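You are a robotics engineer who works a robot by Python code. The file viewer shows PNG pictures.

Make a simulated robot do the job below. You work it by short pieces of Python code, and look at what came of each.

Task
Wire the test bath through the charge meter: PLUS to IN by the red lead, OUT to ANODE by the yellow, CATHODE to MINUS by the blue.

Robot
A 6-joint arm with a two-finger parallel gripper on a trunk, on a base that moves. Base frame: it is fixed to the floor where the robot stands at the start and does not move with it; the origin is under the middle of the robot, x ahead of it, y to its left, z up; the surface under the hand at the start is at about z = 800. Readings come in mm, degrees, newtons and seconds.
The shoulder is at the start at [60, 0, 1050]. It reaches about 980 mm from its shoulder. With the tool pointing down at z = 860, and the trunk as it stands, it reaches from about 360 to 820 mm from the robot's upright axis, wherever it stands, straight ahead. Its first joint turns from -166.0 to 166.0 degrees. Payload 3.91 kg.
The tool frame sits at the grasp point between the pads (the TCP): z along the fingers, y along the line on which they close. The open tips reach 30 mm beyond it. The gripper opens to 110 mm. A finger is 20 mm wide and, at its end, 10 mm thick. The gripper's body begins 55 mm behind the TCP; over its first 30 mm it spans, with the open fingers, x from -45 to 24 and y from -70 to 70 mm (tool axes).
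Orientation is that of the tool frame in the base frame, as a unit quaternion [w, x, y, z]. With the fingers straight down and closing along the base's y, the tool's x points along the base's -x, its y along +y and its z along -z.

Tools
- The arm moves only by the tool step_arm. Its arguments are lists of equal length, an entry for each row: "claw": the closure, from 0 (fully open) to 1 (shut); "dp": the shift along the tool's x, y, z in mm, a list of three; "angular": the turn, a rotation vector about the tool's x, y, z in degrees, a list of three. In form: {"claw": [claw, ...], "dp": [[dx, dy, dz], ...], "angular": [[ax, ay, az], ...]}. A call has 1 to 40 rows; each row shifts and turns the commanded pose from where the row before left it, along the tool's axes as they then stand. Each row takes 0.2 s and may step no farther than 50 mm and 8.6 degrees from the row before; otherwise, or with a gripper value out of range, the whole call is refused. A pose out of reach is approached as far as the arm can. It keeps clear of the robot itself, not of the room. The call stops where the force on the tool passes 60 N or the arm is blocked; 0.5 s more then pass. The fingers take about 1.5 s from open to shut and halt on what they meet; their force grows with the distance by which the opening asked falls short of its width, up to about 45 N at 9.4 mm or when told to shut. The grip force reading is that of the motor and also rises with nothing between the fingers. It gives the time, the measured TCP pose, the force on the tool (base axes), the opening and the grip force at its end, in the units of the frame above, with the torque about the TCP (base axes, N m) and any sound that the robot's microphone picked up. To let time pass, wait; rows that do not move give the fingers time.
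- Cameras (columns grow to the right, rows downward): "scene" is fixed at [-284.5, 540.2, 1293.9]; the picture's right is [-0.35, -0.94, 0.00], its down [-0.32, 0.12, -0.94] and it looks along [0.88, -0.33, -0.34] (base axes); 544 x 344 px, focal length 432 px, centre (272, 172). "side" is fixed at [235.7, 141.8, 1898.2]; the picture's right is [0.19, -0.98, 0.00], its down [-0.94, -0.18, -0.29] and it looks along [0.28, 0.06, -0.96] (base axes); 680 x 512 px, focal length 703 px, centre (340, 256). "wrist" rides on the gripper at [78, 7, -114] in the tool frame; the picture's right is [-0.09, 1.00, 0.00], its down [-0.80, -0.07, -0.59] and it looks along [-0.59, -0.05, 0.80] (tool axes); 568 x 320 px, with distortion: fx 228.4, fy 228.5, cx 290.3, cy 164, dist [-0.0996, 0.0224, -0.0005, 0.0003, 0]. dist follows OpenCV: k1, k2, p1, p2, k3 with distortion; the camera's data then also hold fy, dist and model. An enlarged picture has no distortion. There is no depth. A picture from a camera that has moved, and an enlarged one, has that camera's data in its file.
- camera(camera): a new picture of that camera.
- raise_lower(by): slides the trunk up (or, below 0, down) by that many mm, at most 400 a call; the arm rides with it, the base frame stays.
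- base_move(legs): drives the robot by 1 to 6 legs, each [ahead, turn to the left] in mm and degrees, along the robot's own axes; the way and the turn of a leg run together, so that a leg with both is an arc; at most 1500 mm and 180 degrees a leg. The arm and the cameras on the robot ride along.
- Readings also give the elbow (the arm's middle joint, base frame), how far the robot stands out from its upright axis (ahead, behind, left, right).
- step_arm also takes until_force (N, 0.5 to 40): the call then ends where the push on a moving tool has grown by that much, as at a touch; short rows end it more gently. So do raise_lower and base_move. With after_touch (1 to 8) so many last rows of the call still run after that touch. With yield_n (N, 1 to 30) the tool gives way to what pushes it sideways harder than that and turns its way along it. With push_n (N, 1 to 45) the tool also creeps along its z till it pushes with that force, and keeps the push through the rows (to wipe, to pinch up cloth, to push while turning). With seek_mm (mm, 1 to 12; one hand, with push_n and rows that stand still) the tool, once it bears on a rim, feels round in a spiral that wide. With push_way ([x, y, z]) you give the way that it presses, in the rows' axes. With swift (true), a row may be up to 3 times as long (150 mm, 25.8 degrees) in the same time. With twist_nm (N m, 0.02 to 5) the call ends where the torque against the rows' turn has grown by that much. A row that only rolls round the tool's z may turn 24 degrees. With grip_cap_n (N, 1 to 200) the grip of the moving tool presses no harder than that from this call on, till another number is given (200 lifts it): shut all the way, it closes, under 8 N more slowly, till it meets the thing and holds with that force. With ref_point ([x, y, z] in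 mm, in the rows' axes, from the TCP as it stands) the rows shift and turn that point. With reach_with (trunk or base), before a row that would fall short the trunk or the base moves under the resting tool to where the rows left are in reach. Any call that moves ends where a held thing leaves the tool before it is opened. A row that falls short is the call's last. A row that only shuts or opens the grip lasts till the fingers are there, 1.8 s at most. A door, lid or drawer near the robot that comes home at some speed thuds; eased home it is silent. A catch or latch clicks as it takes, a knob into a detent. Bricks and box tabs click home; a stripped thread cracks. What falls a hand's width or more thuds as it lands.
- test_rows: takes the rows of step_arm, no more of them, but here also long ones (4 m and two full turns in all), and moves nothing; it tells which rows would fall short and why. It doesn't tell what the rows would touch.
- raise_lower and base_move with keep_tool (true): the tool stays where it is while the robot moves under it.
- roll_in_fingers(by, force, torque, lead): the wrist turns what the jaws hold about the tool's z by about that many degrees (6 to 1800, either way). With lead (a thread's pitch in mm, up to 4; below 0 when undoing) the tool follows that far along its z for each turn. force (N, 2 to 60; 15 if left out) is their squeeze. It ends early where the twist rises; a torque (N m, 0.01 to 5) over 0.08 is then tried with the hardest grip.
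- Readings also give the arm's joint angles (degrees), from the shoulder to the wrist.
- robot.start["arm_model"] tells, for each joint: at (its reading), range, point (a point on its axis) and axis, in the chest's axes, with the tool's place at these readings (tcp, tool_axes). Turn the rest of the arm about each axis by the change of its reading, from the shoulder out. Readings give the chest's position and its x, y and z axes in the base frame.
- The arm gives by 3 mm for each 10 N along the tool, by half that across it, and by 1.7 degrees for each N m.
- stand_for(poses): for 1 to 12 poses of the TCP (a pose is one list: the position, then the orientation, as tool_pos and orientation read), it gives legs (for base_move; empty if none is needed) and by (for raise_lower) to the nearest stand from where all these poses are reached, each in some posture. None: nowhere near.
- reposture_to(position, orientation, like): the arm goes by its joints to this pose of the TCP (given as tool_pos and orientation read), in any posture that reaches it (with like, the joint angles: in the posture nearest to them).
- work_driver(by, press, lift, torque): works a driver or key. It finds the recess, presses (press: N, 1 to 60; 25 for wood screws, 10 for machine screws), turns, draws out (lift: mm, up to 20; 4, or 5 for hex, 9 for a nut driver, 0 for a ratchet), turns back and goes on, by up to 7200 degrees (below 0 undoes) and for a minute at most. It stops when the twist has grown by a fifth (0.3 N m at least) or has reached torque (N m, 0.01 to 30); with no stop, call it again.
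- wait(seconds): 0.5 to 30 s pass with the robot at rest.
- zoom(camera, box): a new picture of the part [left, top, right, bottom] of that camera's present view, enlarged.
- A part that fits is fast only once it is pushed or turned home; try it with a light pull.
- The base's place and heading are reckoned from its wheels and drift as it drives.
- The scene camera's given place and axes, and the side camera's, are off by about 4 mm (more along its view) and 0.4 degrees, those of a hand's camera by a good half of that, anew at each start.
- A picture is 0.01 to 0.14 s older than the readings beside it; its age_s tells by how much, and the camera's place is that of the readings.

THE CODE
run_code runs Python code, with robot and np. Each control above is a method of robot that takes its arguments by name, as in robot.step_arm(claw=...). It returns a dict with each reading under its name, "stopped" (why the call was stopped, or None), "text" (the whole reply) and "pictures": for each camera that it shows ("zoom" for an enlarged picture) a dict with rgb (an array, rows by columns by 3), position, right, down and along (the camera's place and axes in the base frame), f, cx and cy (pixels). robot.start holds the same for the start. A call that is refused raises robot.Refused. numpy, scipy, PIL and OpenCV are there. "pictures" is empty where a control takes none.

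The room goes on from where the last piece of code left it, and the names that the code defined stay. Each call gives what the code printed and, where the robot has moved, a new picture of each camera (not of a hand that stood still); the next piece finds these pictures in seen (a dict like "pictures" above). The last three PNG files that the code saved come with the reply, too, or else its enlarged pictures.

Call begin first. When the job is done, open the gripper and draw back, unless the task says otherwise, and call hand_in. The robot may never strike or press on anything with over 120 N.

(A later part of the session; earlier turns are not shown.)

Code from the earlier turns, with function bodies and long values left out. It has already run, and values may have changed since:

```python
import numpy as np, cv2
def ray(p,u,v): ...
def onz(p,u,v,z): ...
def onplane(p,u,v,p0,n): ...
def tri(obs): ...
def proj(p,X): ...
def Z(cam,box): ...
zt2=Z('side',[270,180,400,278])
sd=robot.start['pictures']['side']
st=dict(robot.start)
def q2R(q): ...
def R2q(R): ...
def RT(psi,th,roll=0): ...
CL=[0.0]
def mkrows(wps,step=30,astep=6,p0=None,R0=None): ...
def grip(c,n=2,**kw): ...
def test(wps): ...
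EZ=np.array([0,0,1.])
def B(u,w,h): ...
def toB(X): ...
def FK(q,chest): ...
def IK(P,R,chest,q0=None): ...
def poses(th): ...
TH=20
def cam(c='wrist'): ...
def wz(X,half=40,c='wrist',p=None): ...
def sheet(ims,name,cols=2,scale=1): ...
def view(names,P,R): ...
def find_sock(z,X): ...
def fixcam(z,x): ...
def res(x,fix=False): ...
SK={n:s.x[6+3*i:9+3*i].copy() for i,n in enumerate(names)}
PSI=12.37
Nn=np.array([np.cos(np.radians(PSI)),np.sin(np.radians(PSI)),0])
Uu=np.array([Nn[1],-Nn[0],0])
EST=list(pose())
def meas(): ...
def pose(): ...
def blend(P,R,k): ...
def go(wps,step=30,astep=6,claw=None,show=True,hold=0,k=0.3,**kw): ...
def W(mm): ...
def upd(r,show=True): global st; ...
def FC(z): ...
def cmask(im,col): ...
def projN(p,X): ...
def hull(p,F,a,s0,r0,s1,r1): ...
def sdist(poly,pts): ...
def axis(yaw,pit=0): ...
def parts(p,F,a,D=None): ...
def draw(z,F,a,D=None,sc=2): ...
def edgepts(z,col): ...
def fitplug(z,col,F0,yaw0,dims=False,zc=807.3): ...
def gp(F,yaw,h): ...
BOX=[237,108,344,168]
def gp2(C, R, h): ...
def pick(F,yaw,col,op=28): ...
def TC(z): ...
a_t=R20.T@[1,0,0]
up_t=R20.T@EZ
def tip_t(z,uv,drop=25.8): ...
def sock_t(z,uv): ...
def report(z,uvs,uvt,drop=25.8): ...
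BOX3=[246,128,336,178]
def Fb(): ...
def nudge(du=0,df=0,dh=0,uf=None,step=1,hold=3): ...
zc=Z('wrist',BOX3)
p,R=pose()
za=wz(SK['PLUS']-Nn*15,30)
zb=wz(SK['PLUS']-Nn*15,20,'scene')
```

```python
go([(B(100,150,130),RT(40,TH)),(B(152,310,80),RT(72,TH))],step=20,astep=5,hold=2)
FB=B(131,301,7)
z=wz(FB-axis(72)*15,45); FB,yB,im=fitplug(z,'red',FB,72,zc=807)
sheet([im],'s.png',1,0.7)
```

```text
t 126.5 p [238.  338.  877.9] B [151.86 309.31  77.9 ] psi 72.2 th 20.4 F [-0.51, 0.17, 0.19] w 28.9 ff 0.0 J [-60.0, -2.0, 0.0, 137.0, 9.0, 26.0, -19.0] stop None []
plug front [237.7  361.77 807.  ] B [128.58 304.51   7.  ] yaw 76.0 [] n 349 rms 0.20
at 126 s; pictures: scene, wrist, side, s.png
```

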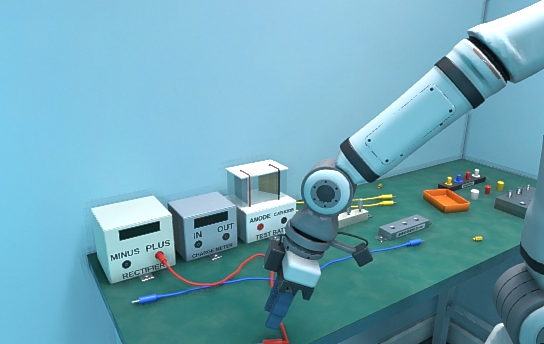

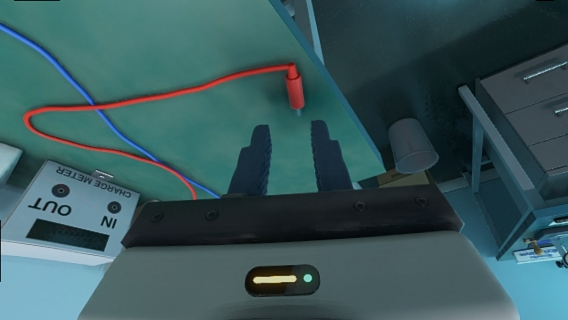

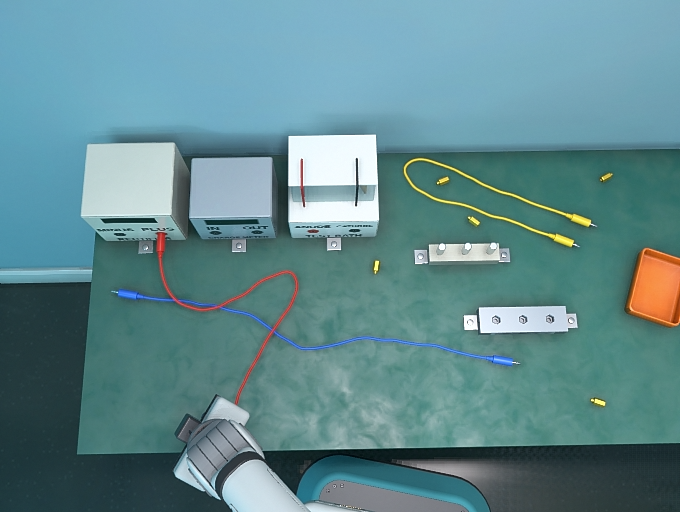

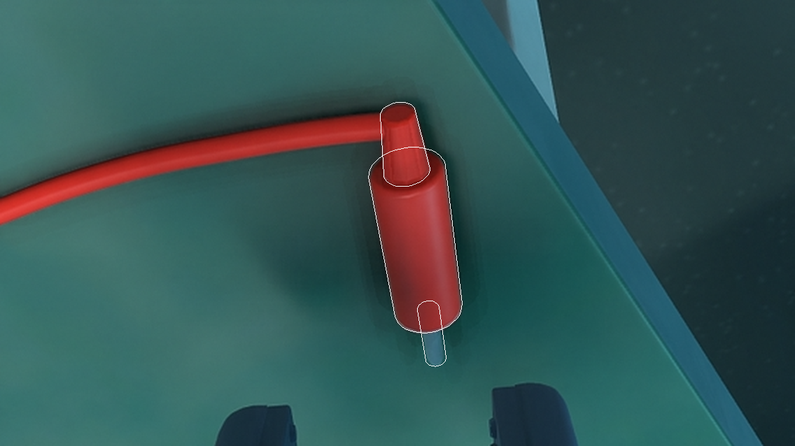

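```python
FB,yB,im=pick(FB,yB,'red',26)
if meas()[0][2]<835:
    grip(1.0,2); za=Z('wrist',BOX)
    p,R=pose(); go([(p+[0,0,40],None)],step=10,hold=2)
    zb=Z('wrist',BOX); p,R=pose(); zc=wz(p+R[:,2]*25,22,'scene')
    sheet([im,za,zb,zc],'s.png',2)
```

```text
t 127.7 p [233.  336.6 843.8] B [152.16 314.5   43.8 ] psi 76.1 th 20.1 F [-0.01, 0.6, -0.06] w 26.0 ff 0.2 J [-60.0, 1.0, 0.0, 140.0, 15.0, 20.0, -29.0] stop None []
plug front [238.49 360.85 807.  ] B [129.64 303.94   7.  ] yaw 75.9 [] n 403 rms 0.31
t 128.8 p [232.7 335.8 835.9] B [152.88 314.96  35.9 ] psi 76.1 th 20.1 F [-1.1, -0.1, -0.2] w 26.0 ff 0.0 J [-60.0, 2.0, 0.0, 140.0, 16.0, 19.0, -30.0] stop None []
t 130.9 p [231.1 336.8 831.4] B [151.56 316.31  31.4 ] psi 76.1 th 20.1 F [0.0, 0.4, 0.8] w 26.2 ff 0.1 J [-60.0, 3.0, 0.0, 140.0, 17.0, 18.0, -31.0] stop stopped in row 8: the force on the tool changed by as much as was asked; the commanded pose now lies on the row's line, as far along as the tool got []
t 131.3 p [231.8 335.6 832.3] B [152.88 315.88  32.3 ] psi 76.1 th 20.1 F [-1.0, -0.2, 0.2] w 26.4 ff 0.1 J [-60.0, 3.0, 0.0, 140.0, 17.0, 18.0, -31.0] stop None []
t 132.3 p [232.1 335.6 832. ] B [152.94 315.59  32.  ] psi 76.0 th 20.2 F [0.04, -0.07, -0.09] w 10.6 ff 45.3 J [-60.0, 3.0, 0.0, 140.0, 18.0, 18.0, -33.0] stop None []
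t 133.6 p [233.4 336.5 872.6] B [152.34 314.13  72.6 ] psi 76.0 th 20.2 F [-0.26, 0.19, -0.31] w 10.6 ff 44.9 J [-60.0, -2.0, 0.0, 138.0, 13.0, 26.0, -27.0] stop None []
at 134 s; pictures: scene, wrist, side, s.png
```

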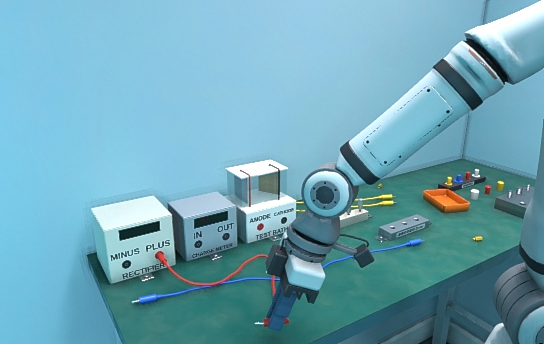

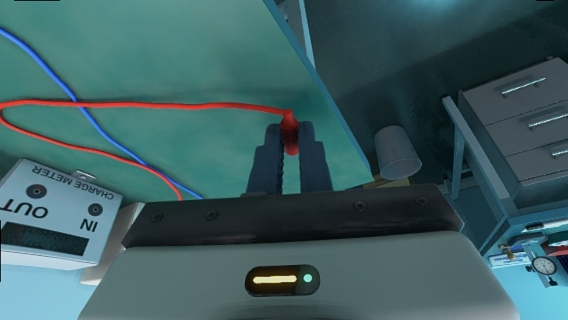

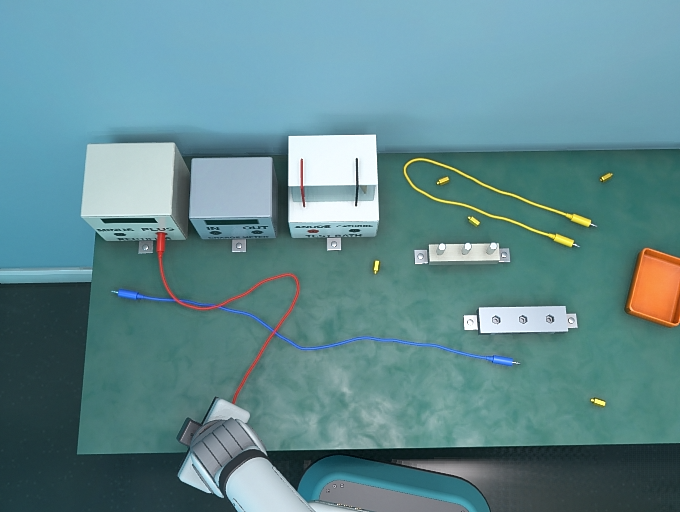

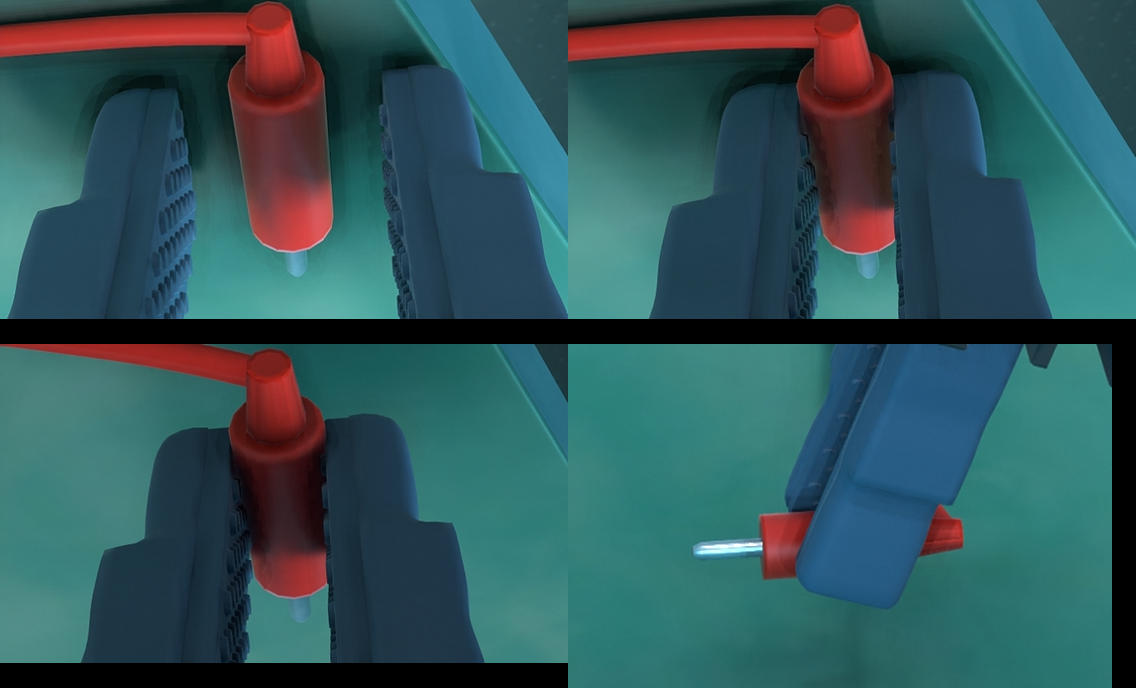

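```python
wps=[(B(130,350,200),RT(70,TH)),(B(110,385,290),RT(62,TH))]
wps2=[(B(150,330,300),RT(45,TH)),(B(175,260,260),RT(25,TH)),(B(165,160,170),RT(PSI,TH)),(B(152,90,90),RT(PSI,TH))]
r=test(wps+wps2)
if 'every row' in r['text']: go(wps,step=15,astep=4,hold=2)
```

```text
every row is in reach
t 137.3 p [ 155.3  361.3 1090.8] B [111.39 385.1  290.8 ] psi 61.8 th 20.1 F [-0.51, -0.07, 0.11] w 10.6 ff 45.0 J [-78.0, -15.0, 0.0, 113.0, -6.0, 63.0, 18.0] stop None []
at 137 s; pictures: scene, wrist, side
```

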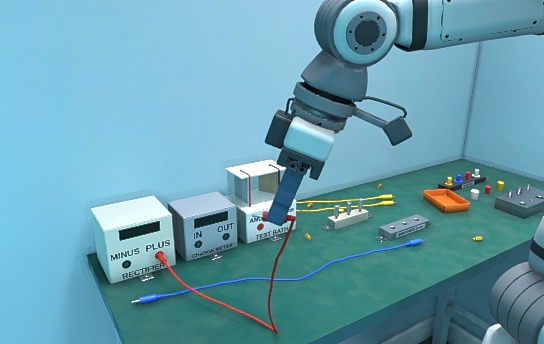

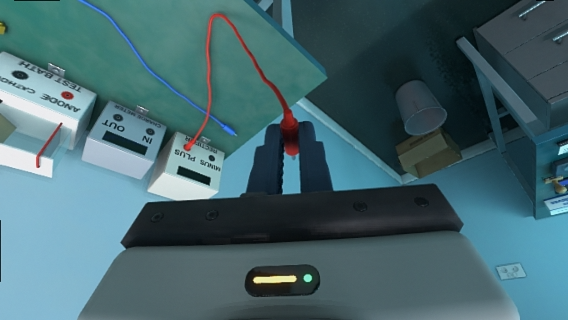

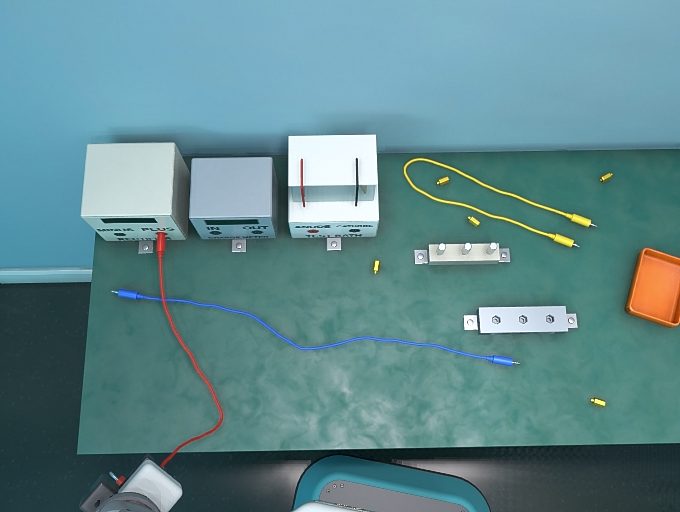

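```python
go(wps2+[(B(152,55,62),None)],step=15,astep=4,hold=3)
BOX2=[237,120,344,180]
zc=Z('wrist',BOX2); sheet([zc],'s.png',1,2)
```

```text
t 144.2 p [487.6 391.9 860.3] B [152.68  53.96  60.3 ] psi 12.2 th 19.7 F [-0.17, 0.55, -0.26] w 10.5 ff 44.7 J [-46.0, 25.0, 0.0, 102.0, -18.0, 38.0, 47.0] stop None []
at 144 s; pictures: scene, wrist, side, s.png
```

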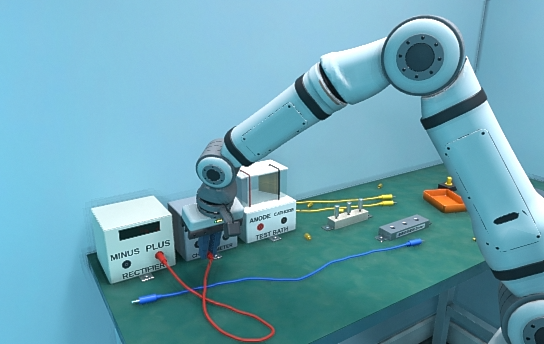

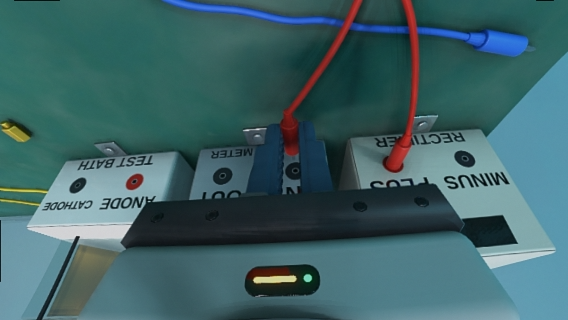

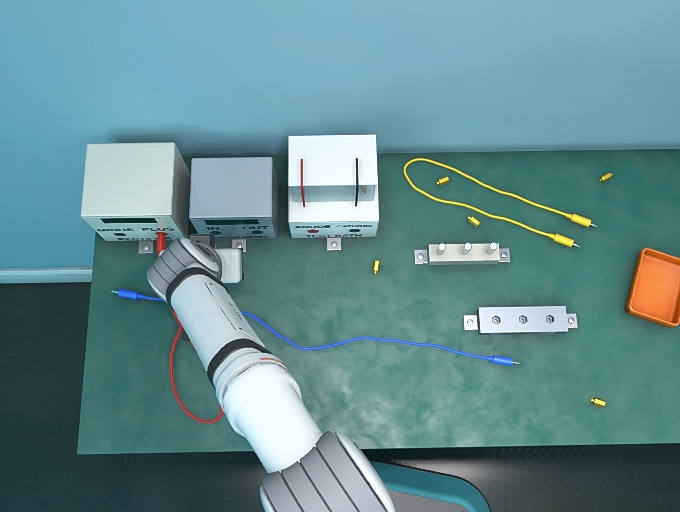

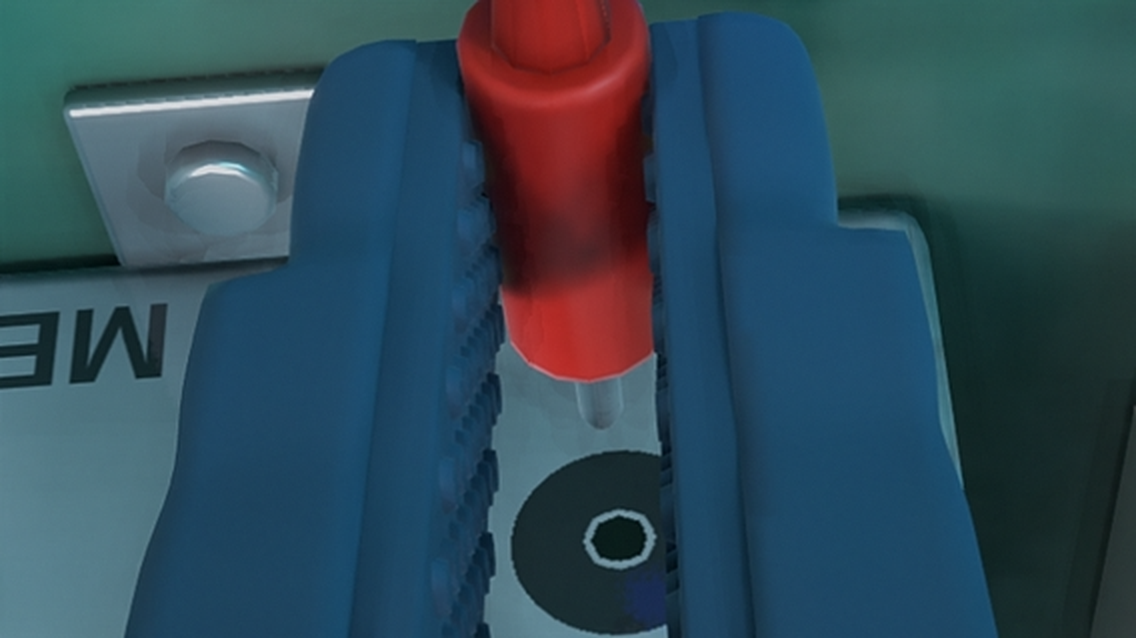

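```python
d=report(zc,(310,269.5),(299.7,204.8))
p,R=pose(); go([(p+Uu*(d@Uu)+EZ*d[2]+Nn*(d@Nn-5),RT(PSI,TH))],step=4,hold=3)
zc=Z('wrist',BOX3); sheet([zc],'s.png',1,2)
```

```text
socket B [151.67  -0.    36.33] ball B [152.17  18.04  35.63] need du -0.49 dfwd 18.04 dh 0.70
t 145.7 p [498.2 394.3 861. ] B [152.61  43.09  61.  ] psi 12.2 th 19.7 F [0.0, 0.13, -0.37] w 10.5 ff 45.2 J [-46.0, 26.0, 0.0, 100.0, -18.0, 38.0, 46.0] stop None []
at 146 s; pictures: scene, wrist, side, s.png
```

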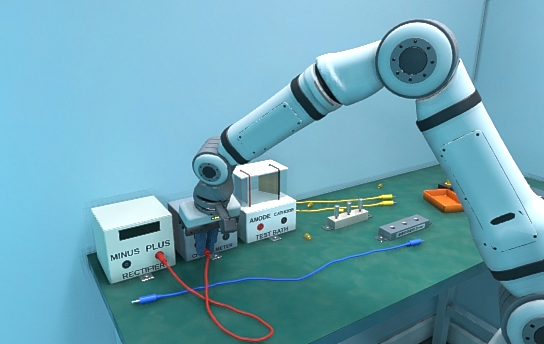

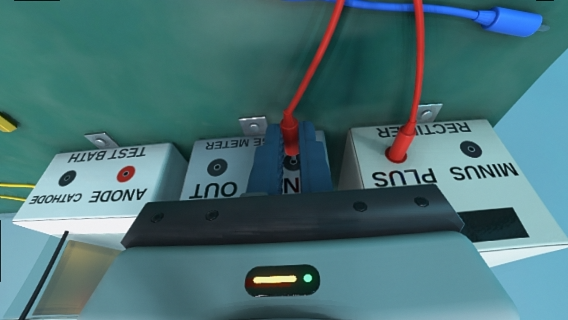

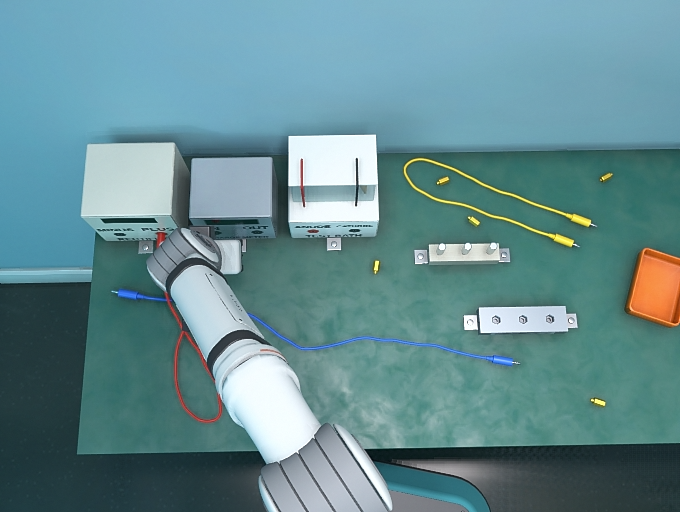

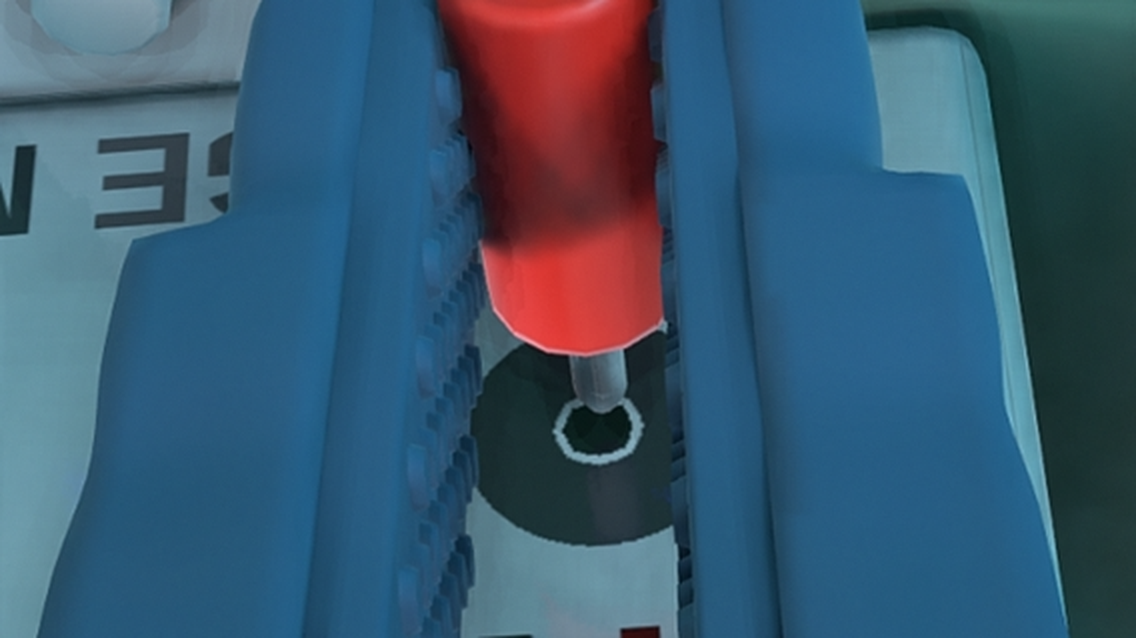

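```python
def rel(du=0,df=0,dh=0,uf=None,step=1):
    R=pose()[1]; v=Uu*du+Nn*df+EZ*dh; n=int(max(1,np.ceil(np.linalg.norm(v)/step))); kw={} if uf is None else dict(until_force=uf)
    r=upd(robot.step_arm(claw=[CL[0]]*n,dp=[(R.T@v/n).tolist()]*n,angular=[[0,0,0]]*n,**kw),False)
    stp=r['stopped']; txt=[l for l in r['text'].split('\n') if 'heard' in l.lower()]
    r=upd(robot.wait(seconds=0.5),False); txt+=[l for l in r['text'].split('\n') if 'heard' in l.lower()]
    EST[0]=meas()[0]
    print('meas',toB(meas()[0]),'F(u,fwd,h)',Fb(),'w',st['width'],'stop' if stp else '',txt); return stp
def seat(d):
    rel(du=d@Uu,dh=d[2])
    stp=rel(df=d@Nn+5,uf=7)
    if toB(meas()[0])[1]>35.5: print('not in'); return False
    for i in range(12):
        f=Fb()
        rel(df=2.0 if f[1]>-12 else 1.3,du=np.clip(f[0]*0.1,-.4,.4)*(abs(f[0])>1.5),dh=np.clip(f[2]*0.12,-.4,.4)*(abs(f[2])>1.5))
        if Fb()[1]<-19: break
    w0=toB(meas()[0])[1]
    if w0>27: print('short'); return False
    print('pull')
    for i in range(10):
        f=Fb()[1]; rel(df=-2.0 if f<-8 else -1.0 if f<-2 else -0.6)
        if Fb()[1]>2.5: break
    print('moved under pull',toB(meas()[0])[1]-w0)
    rel(df=2.0)
    return True
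d=report(zc,(299.5,214.7),(300,194.5))
ok=seat(d)
zc=Z('wrist',BOX3); sheet([zc],'s.png',1,1.5)
```

```text
socket B [152.26   0.    35.49] ball B [151.86   5.38  35.97] need du 0.40 dfwd 5.38 dh -0.49
meas [152.87  41.92  62.1 ] F(u,fwd,h) [0.12 0.2  0.19] w 10.5  []
meas [154.1   31.65  61.3 ] F(u,fwd,h) [-1.46 -2.69  0.57] w 10.5  []
meas [152.44  31.28  62.2 ] F(u,fwd,h) [-1.58 -5.15  0.11] w 10.5  []
meas [152.55  30.28  63.6 ] F(u,fwd,h) [ 0.94 -7.22 -0.09] w 10.5  []
meas [152.28  28.28  62.3 ] F(u,fwd,h) [-0.13 -8.77 -0.15] w 10.5  []
meas [153.89  26.07  62.  ] F(u,fwd,h) [-0.41 -9.47  0.07] w 10.5  []
meas [151.89  23.99  62.3 ] F(u,fwd,h) [-0.45 -8.98  0.6 ] w 10.5  ['heard: snap']
meas [151.25  23.14  62.7 ] F(u,fwd,h) [ -0.03 -12.59   0.71] w 10.5  []
meas [151.28  23.04  62.7 ] F(u,fwd,h) [ -1.26 -14.88   0.78] w 10.5  []
meas [151.2   22.92  62.8 ] F(u,fwd,h) [ -0.5  -18.45   0.98] w 10.5  []
meas [151.22  22.83  62.8 ] F(u,fwd,h) [ -1.18 -20.47   0.81] w 10.5  []
pull
meas [151.2   22.92  62.8 ] F(u,fwd,h) [  0.03 -18.58   1.06] w 10.5  []
meas [151.18  23.02  62.6 ] F(u,fwd,h) [ -0.39 -12.55   0.7 ] w 10.5  []
meas [151.35  23.16  62.4 ] F(u,fwd,h) [-0.93 -6.37  0.14] w 10.5  []
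meas [151.35  23.16  62.4 ] F(u,fwd,h) [-1.31 -6.4   0.33] w 10.5  []
meas [151.33  23.26  62.4 ] F(u,fwd,h) [-1.64 -3.46  0.05] w 10.5  []
meas [151.31  23.36  62.3 ] F(u,fwd,h) [-0.35 -0.68 -0.09] w 10.5  []
meas [151.41  23.38  62.2 ] F(u,fwd,h) [-2.61  1.55  0.5 ] w 10.5  []
meas [151.39  23.48  62.2 ] F(u,fwd,h) [-0.78  3.46  0.09] w 10.5  []
moved under pull 0.650337921765761
meas [151.29  23.45  62.3 ] F(u,fwd,h) [-0.3   0.03  1.09] w 10.5  []
at 169 s; pictures: scene, wrist, side, s.png
```

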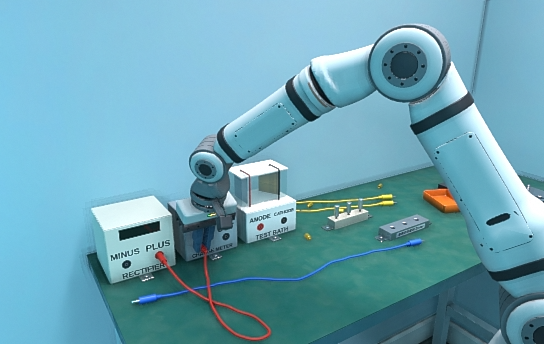

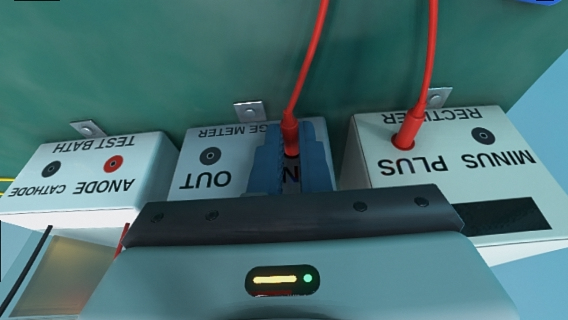

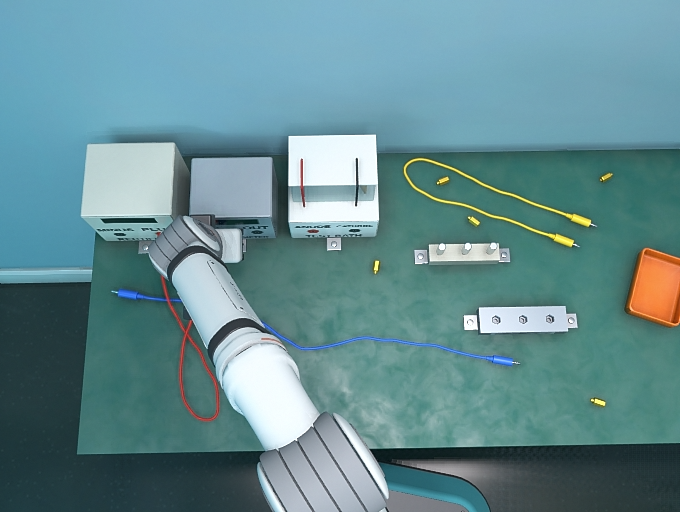

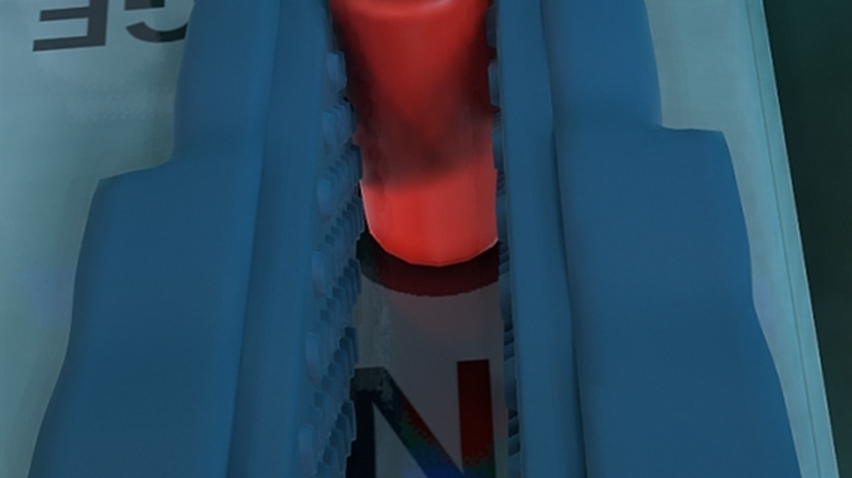

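```python
def release():
    grip(W(28),2)
    p,R=pose(); go([(p-Nn*6+EZ*15,None),(p-Nn*30+EZ*70,None)],step=8,hold=2)
release()
za=wz(SK['IN']-Nn*15,30)
zy=Z('side',[390,135,630,285])
zy0=zy
sheet([za],'s1.png'); sheet([zy],'s.png',1,1.5)
```

```text
t 169.8 p [518.3 398.6 861.4] B [152.72  22.54  61.4 ] psi 12.3 th 20.1 F [-0.28, 0.47, 0.35] w 28.6 ff 0.1 J [-44.0, 28.0, 0.0, 97.0, -17.0, 39.0, 44.0] stop None []
t 172.5 p [486.9 391.3 931.9] B [153.12  54.77 131.9 ] psi 12.4 th 19.9 F [0.18, -0.1, -0.07] w 28.6 ff 0.1 J [-46.0, 20.0, 0.0, 97.0, -15.0, 47.0, 43.0] stop None []
at 173 s; pictures: scene, wrist, side, s1.png, s.png
```

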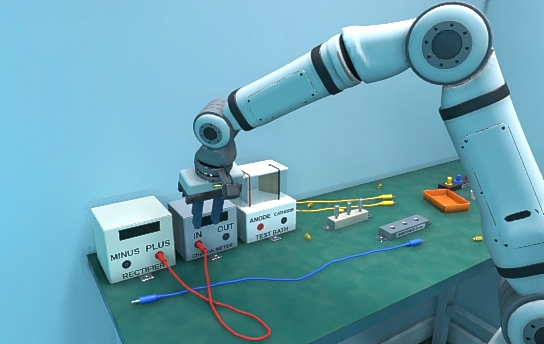

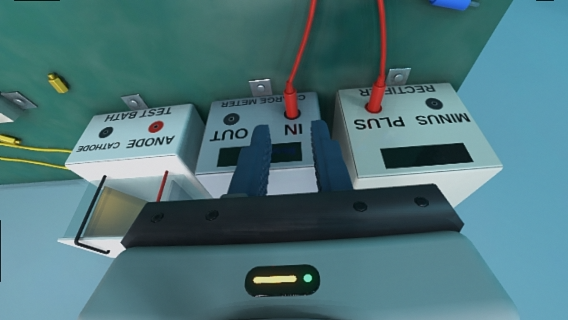

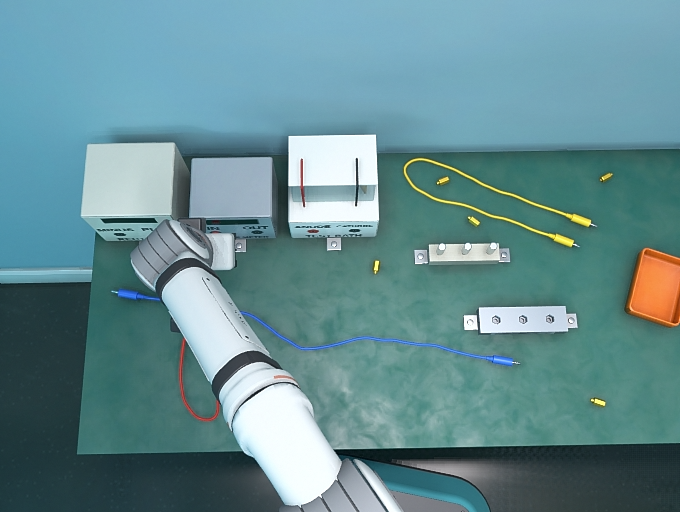

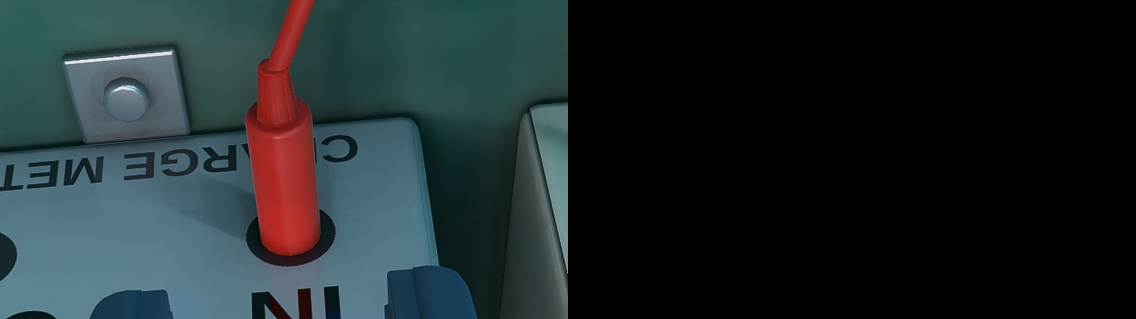

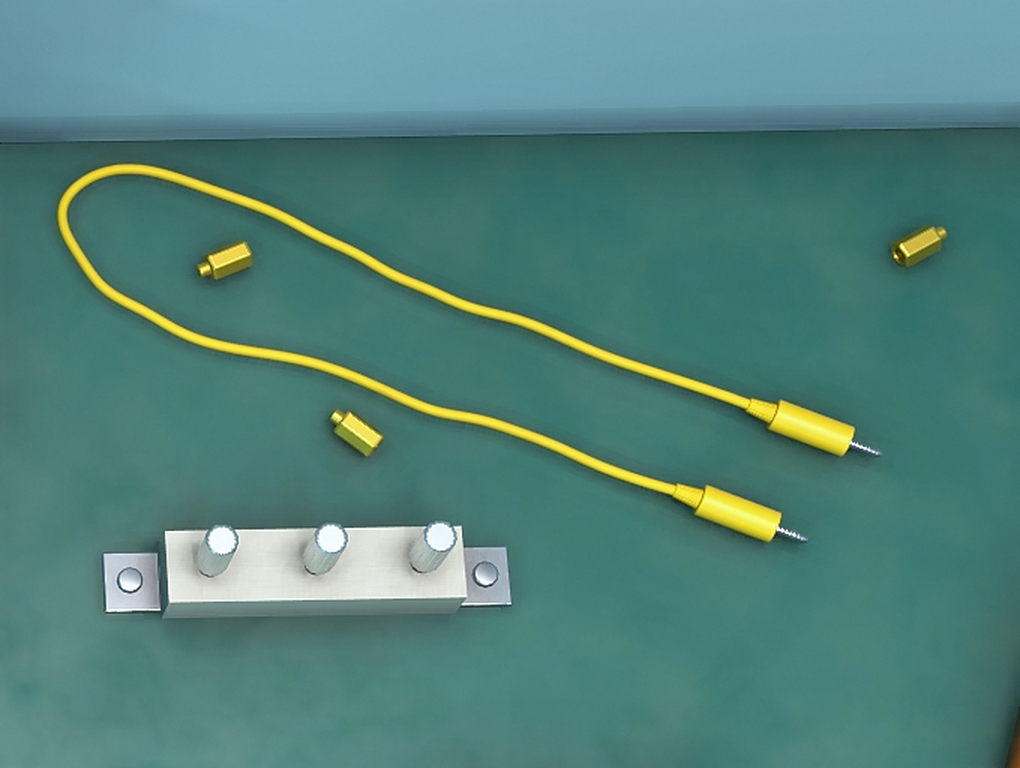

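```python
px=[(748,404),(640,367),(520,320),(470,307),(400,278),(330,240),(250,202),(170,176),(125,168),(85,180),(63,215),(80,260),(115,297),(160,320),(210,343),(290,357),(360,380),(430,410),(500,425),(580,457),(675,491)]
CLn=np.array([toB(onz(zy0,u/1.5,v/1.5,802)) for u,v in px]); ss=np.r_[0,np.cumsum(np.linalg.norm(np.diff(CLn,axis=0),axis=1))]
for c,s_ in zip(CLn,ss): print(c[:2].round(0),round(s_))
for n,uv in dict(f1=(850,442),r1=(774,414),f2=(776,528),r2=(700,500),so3=(228,259),so2=(358,433),so4=(918,246),wall=(130,141),wall2=(900,130)).items(): print(n,toB(onz(zy0,uv[0]/1.5,uv[1]/1.5,806 if n[0]!='w' else 800)))
print('check side cam vs wrist: socket',toB(onz(zt2,442.5,265,836.3)))
hinge_t=-14.5*a_t-25.8*up_t
def HP(u,w,h,yaw,th):
    R=RT(yaw,th); return (B(u,w,h)-R@hinge_t,R)
for ch in (1100,1180):
  q=np.array([5,58,0,75,-36,57,120.])
  for a in [(728,-32,7,-98,20),(660,-55,120,-90,25),(560,-65,240,-50,35),(480,-75,350,-10,45),(490,-75,420,0,55),(590,-42,530,0,65),(700,3,650,0,70),(700,20,720,0,70),(450,200,720,15,70),(330,200,650,15,70),(330,250,500,15,55),(280,300,350,25,35)]:
    P,R=HP(*a); q,e=IK(P,R,np.array([0.5,-0.4,ch]),q); print(ch,a,q.round(0),round(e,1))
```

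```text
[726. -36.] 0
[685. -52.] 44
[640. -73.] 93
[621. -79.] 113
[595. -92.] 143
[ 568. -108.] 174
[ 538. -125.] 209
[ 506. -137.] 242
[ 489. -141.] 261
[ 472. -136.] 277
[ 463. -121.] 295
[ 469. -102.] 315
[482. -86.] 336
[499. -76.] 356
[518. -66.] 377
[549. -59.] 409
[575. -49.] 438
[602. -36.] 467
[628. -29.] 494
[658. -15.] 527
[694.  -1.] 565
f1 [762.02 -17.94   6.  ]
r1 [733.98 -30.05   6.  ]
f2 [729.36  16.21   6.  ]
r2 [701.47   4.3    6.  ]
so3 [526.55 -99.43   6.  ]
so2 [572.17 -25.84   6.  ]
so4 [798.93 -98.91   6.  ]
wall [ 491.56 -153.72    0.  ]
wall2 [ 800.75 -151.67    0.  ]
check side cam vs wrist: socket [374.19  -4.09  36.3 ]
1100 (728, -32, 7, -98, 20) [  9.  60.   0.  76. -28.  47. 109.] 0.0
1100 (660, -55, 120, -90, 25) [  0.  49.   0.  79. -31.  56. 108.] 0.0
1100 (560, -65, 240, -50, 35) [-11.  32.   0.  93. -45.  45.  90.] 0.0
1100 (480, -75, 350, -10, 45) [-15.  18.   0. 101. -44.  25.  59.] 0.0
1100 (490, -75, 420, 0, 55) [-11.  11.   0. 104. -40.  14.  46.] 0.0
1100 (590, -42, 530, 0, 65) [  2.   2.   0. 102.   9.  11. -10.] 0.0
1100 (700, 3, 650, 0, 70) [ 19.   1.   0.  88.  39.  28. -42.] 0.0
1100 (700, 20, 720, 0, 70) [ 20.   1.   0.  76.  31.  38. -32.] 0.0
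1100 (450, 200, 720, 15, 70) [ -7. -32.   0. 103.  12.  40. -12.] 0.0
1100 (330, 200, 650, 15, 70) [-47. -31.   0. 114. -48.  42.  52.] 0.0
1100 (330, 250, 500, 15, 55) [-51. -35.   0. 131. -44.  44.  57.] 0.0
1100 (280, 300, 350, 25, 35) [-56. -27.   0. 143. -30.  37.  51.] 0.0
1180 (728, -32, 7, -98, 20) [  9.  69.   0.  72. -30.  43. 112.] 0.0
1180 (660, -55, 120, -90, 25) [  0.  57.   0.  79. -34.  50. 113.] 0.0
1180 (560, -65, 240, -50, 35) [-11.  39.   0.  96. -52.  39. 101.] 0.0
1180 (480, -75, 350, -10, 45) [-15.  23.   0. 107. -67.  19.  83.] 0.0
1180 (490, -75, 420, 0, 55) [-11.  15.   0. 111. -95.   9. 101.] 0.0
1180 (590, -42, 530, 0, 65) [   2.    5.    0.  111. -233.    2.  232.] 0.0
1180 (700, 3, 650, 0, 70) [  19.    1.    0.  100. -480.  -20.  475.] 0.0
1180 (700, 20, 720, 0, 70) [  20.   -1.    0.   92. -497.  -28.  493.] 0.0
1180 (450, 200, 720, 15, 70) [  -7.  -36.    0.  118. -524.  -30.  523.] 0.0
1180 (330, 200, 650, 15, 70) [ -47.  -33.    0.  127. -600.  -35.  607.] 0.0
1180 (330, 250, 500, 15, 55) [ -51.  -34.    0.  143. -596.  -35.  613.] 0.0
1180 (280, 300, 350, 25, 35) [ -56.  -19.    0.  152. -588.  -23.  612.] 0.0
at 173 s; pictures: none, as the robot has not moved
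```

```python
upd(robot.raise_lower(by=150)); EST[0],EST[1]=meas()
Y1=B(761,-14,7); yY=-100.7
wps=[(B(400,130,290),RT(-10,TH)),(B(650,60,220),RT(-70,TH)),(B(735,-22,140),RT(yY,TH)),(B(735,-24,85),None)]
r=test(wps)
if 'every row' in r['text']:
    go(wps,step=25,astep=5,hold=2)
    z=wz(Y1-axis(yY)*15,45); Y1,yY,im=fitplug(z,'yellow',Y1,yY,zc=807)
    sheet([im],'s.png',1,0.7)
```

```text
t 174.9 p [ 487.5  390.2 1082. ] B [154.32  54.42 282.  ] psi 12.3 th 20.0 F [-0.9, -0.4, 0.5] w 28.6 ff 0.0 J [-46.0, 20.0, 0.0, 97.0, -15.0, 47.0, 43.0] stop None []
every row is in reach
t 182.1 p [ 689.2 -159.   885.6] B [733.98 -24.94  85.6 ] psi -100.6 th 19.8 F [-0.14, 0.11, -0.07] w 28.6 ff 0.1 J [8.0, 50.0, 0.0, 77.0, -24.0, 56.0, 107.0] stop None []
plug front [ 683.43 -187.62  807.  ] B [760.71 -13.17   7.  ] yaw -100.8 [] n 342 rms 0.16
at 182 s; pictures: scene, wrist, side, s.png
```

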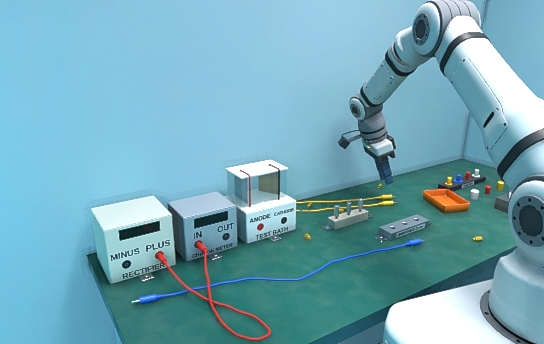

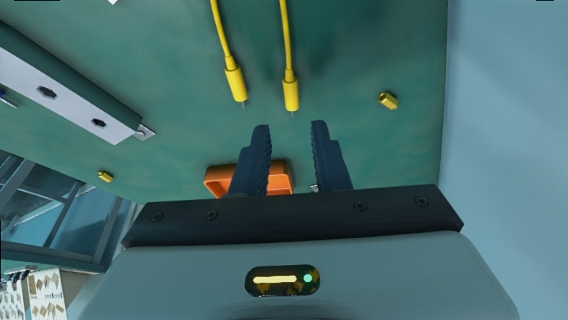

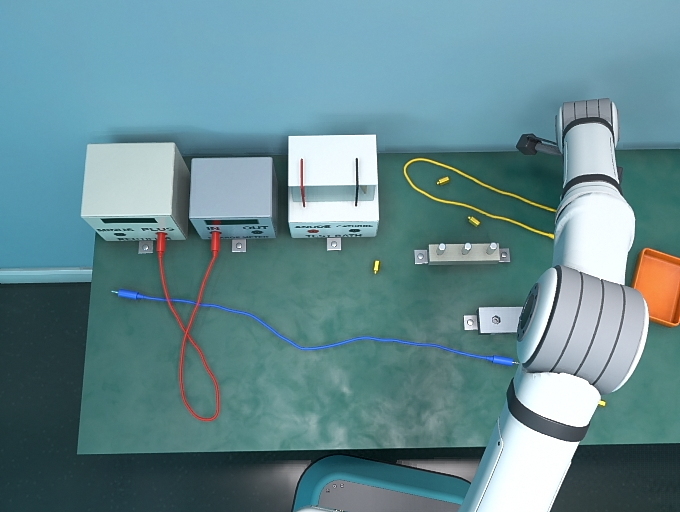

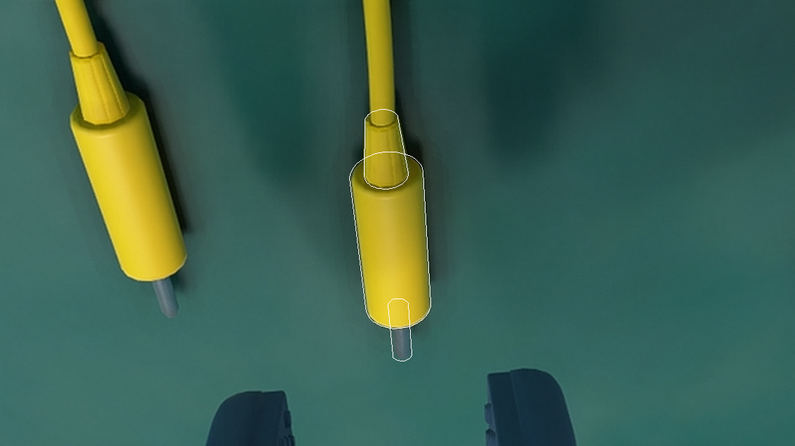

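```python
pw=FC(seen['wrist']); print('wall foot',[toB(onz(pw,*uv,800.5)).round(0) for uv in [(447,10),(444,90),(439,175)]])
Y1,yY,im=pick(Y1,yY,'yellow',28)
if meas()[0][2]<836:
    grip(1.0,2); za=Z('wrist',BOX)
    p,R=pose(); print('hinge',toB(p+R@hinge_t))
    go([(p+[0,0,15],None),HP(707,-39,48,-100,20),HP(685,-48,83,-100,20)],step=8,hold=2)
    zb=Z('wrist',BOX); zc=Z('scene',[280,140,430,235])
    sheet([im,za,zb,zc],'s.png',2)
```

```text
wall foot [array([ 737., -147.,    0.]), array([ 815., -147.,    0.]), array([ 998., -149.,    0.])]
t 183.7 p [ 687.8 -162.5  844.8] B [737.1  -22.83  44.8 ] psi -100.6 th 19.9 F [0.11, 0.07, 0.0] w 28.6 ff 0.0 J [8.0, 54.0, 0.0, 77.0, -25.0, 52.0, 109.0] stop None []
plug front [ 684.31 -185.03  807.  ] B [758.36 -14.59   7.  ] yaw -101.0 [] n 410 rms 0.25
t 184.7 p [ 689.3 -157.3  836.1] B [732.34 -25.4   36.1 ] psi -100.6 th 19.9 F [0.4, 0.2, -0.4] w 28.6 ff 0.0 J [8.0, 55.0, 0.0, 77.0, -26.0, 52.0, 109.0] stop None []
t 187.6 p [ 689.8 -160.   831.5] B [735.09 -25.31  31.5 ] psi -100.7 th 20.0 F [-0.5, -0.2, 0.7] w 28.6 ff 0.1 J [8.0, 55.0, 0.0, 77.0, -26.0, 52.0, 110.0] stop stopped in row 11: the force on the tool changed by as much as was asked; the commanded pose now lies on the row's line, as far along as the tool got []
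t 188.1 p [ 690.4 -158.7  832.3] B [733.95 -26.18  32.3 ] psi -101.1 th 19.9 F [0.5, -0.1, 0.0] w 28.6 ff 0.1 J [8.0, 55.0, 0.0, 77.0, -26.0, 52.0, 110.0] stop None []
t 189.0 p [ 689.2 -159.6  831.2] B [734.57 -24.81  31.2 ] psi -101.1 th 19.9 F [-0.18, 0.02, 0.0] w 10.3 ff 45.0 J [8.0, 55.0, 0.0, 77.0, -26.0, 52.0, 110.0] stop None []
hinge [721.39 -31.28   6.37]
t 191.9 p [ 698.3 -118.9  909.3] B [696.76 -42.42 109.3 ] psi -100.2 th 19.9 F [0.07, 0.18, -0.33] w 10.3 ff 45.2 J [4.0, 49.0, 0.0, 76.0, -23.0, 59.0, 108.0] stop None []
at 192 s; pictures: scene, wrist, side, s.png
```

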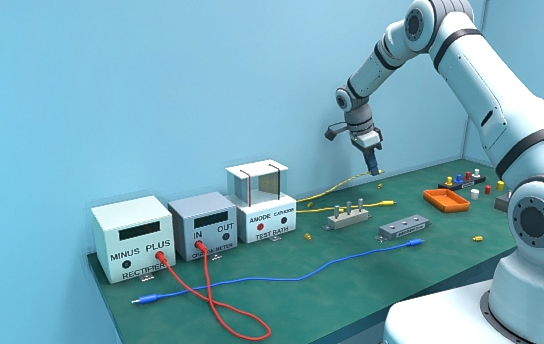

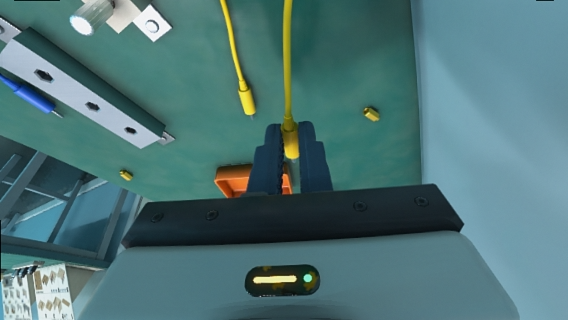

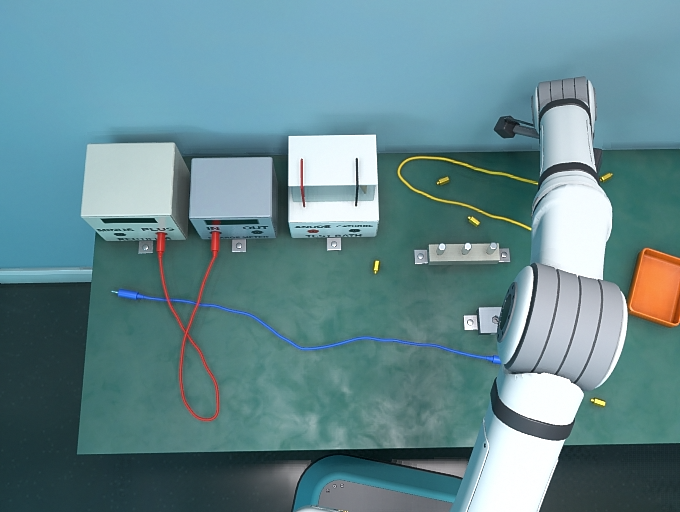

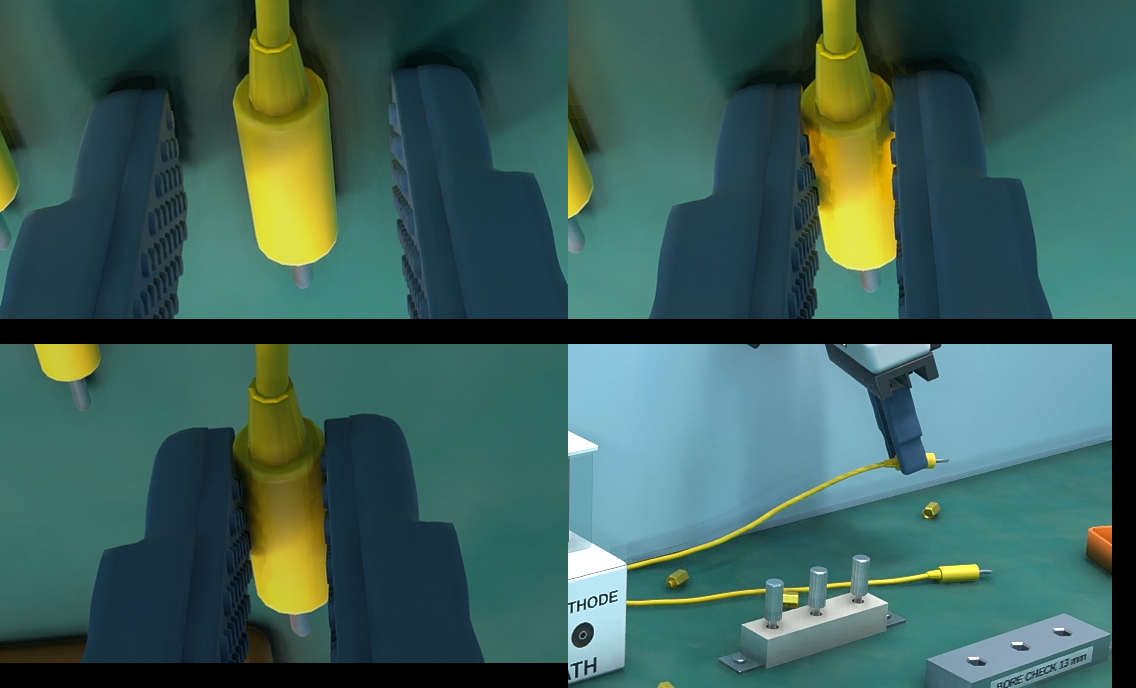

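```python
def lookY():
    a=Z('scene',[270,120,430,235]); b=Z('side',[370,135,600,290])
    sheet([a,b],'s.png',2)
go([HP(675,-48,130,-95,24),HP(645,-52,190,-88,30)],step=10,astep=3,hold=2)
lookY()
```

```text
t 194.8 p [ 697.6  -75.6 1017.3] B [654.32 -51.01 217.3 ] psi -88.5 th 30.3 F [-0.12, -0.08, 0.34] w 10.3 ff 45.3 J [-2.0, 40.0, 0.0, 77.0, -33.0, 67.0, 106.0] stop None []
at 195 s; pictures: scene, wrist, side, s.png
```

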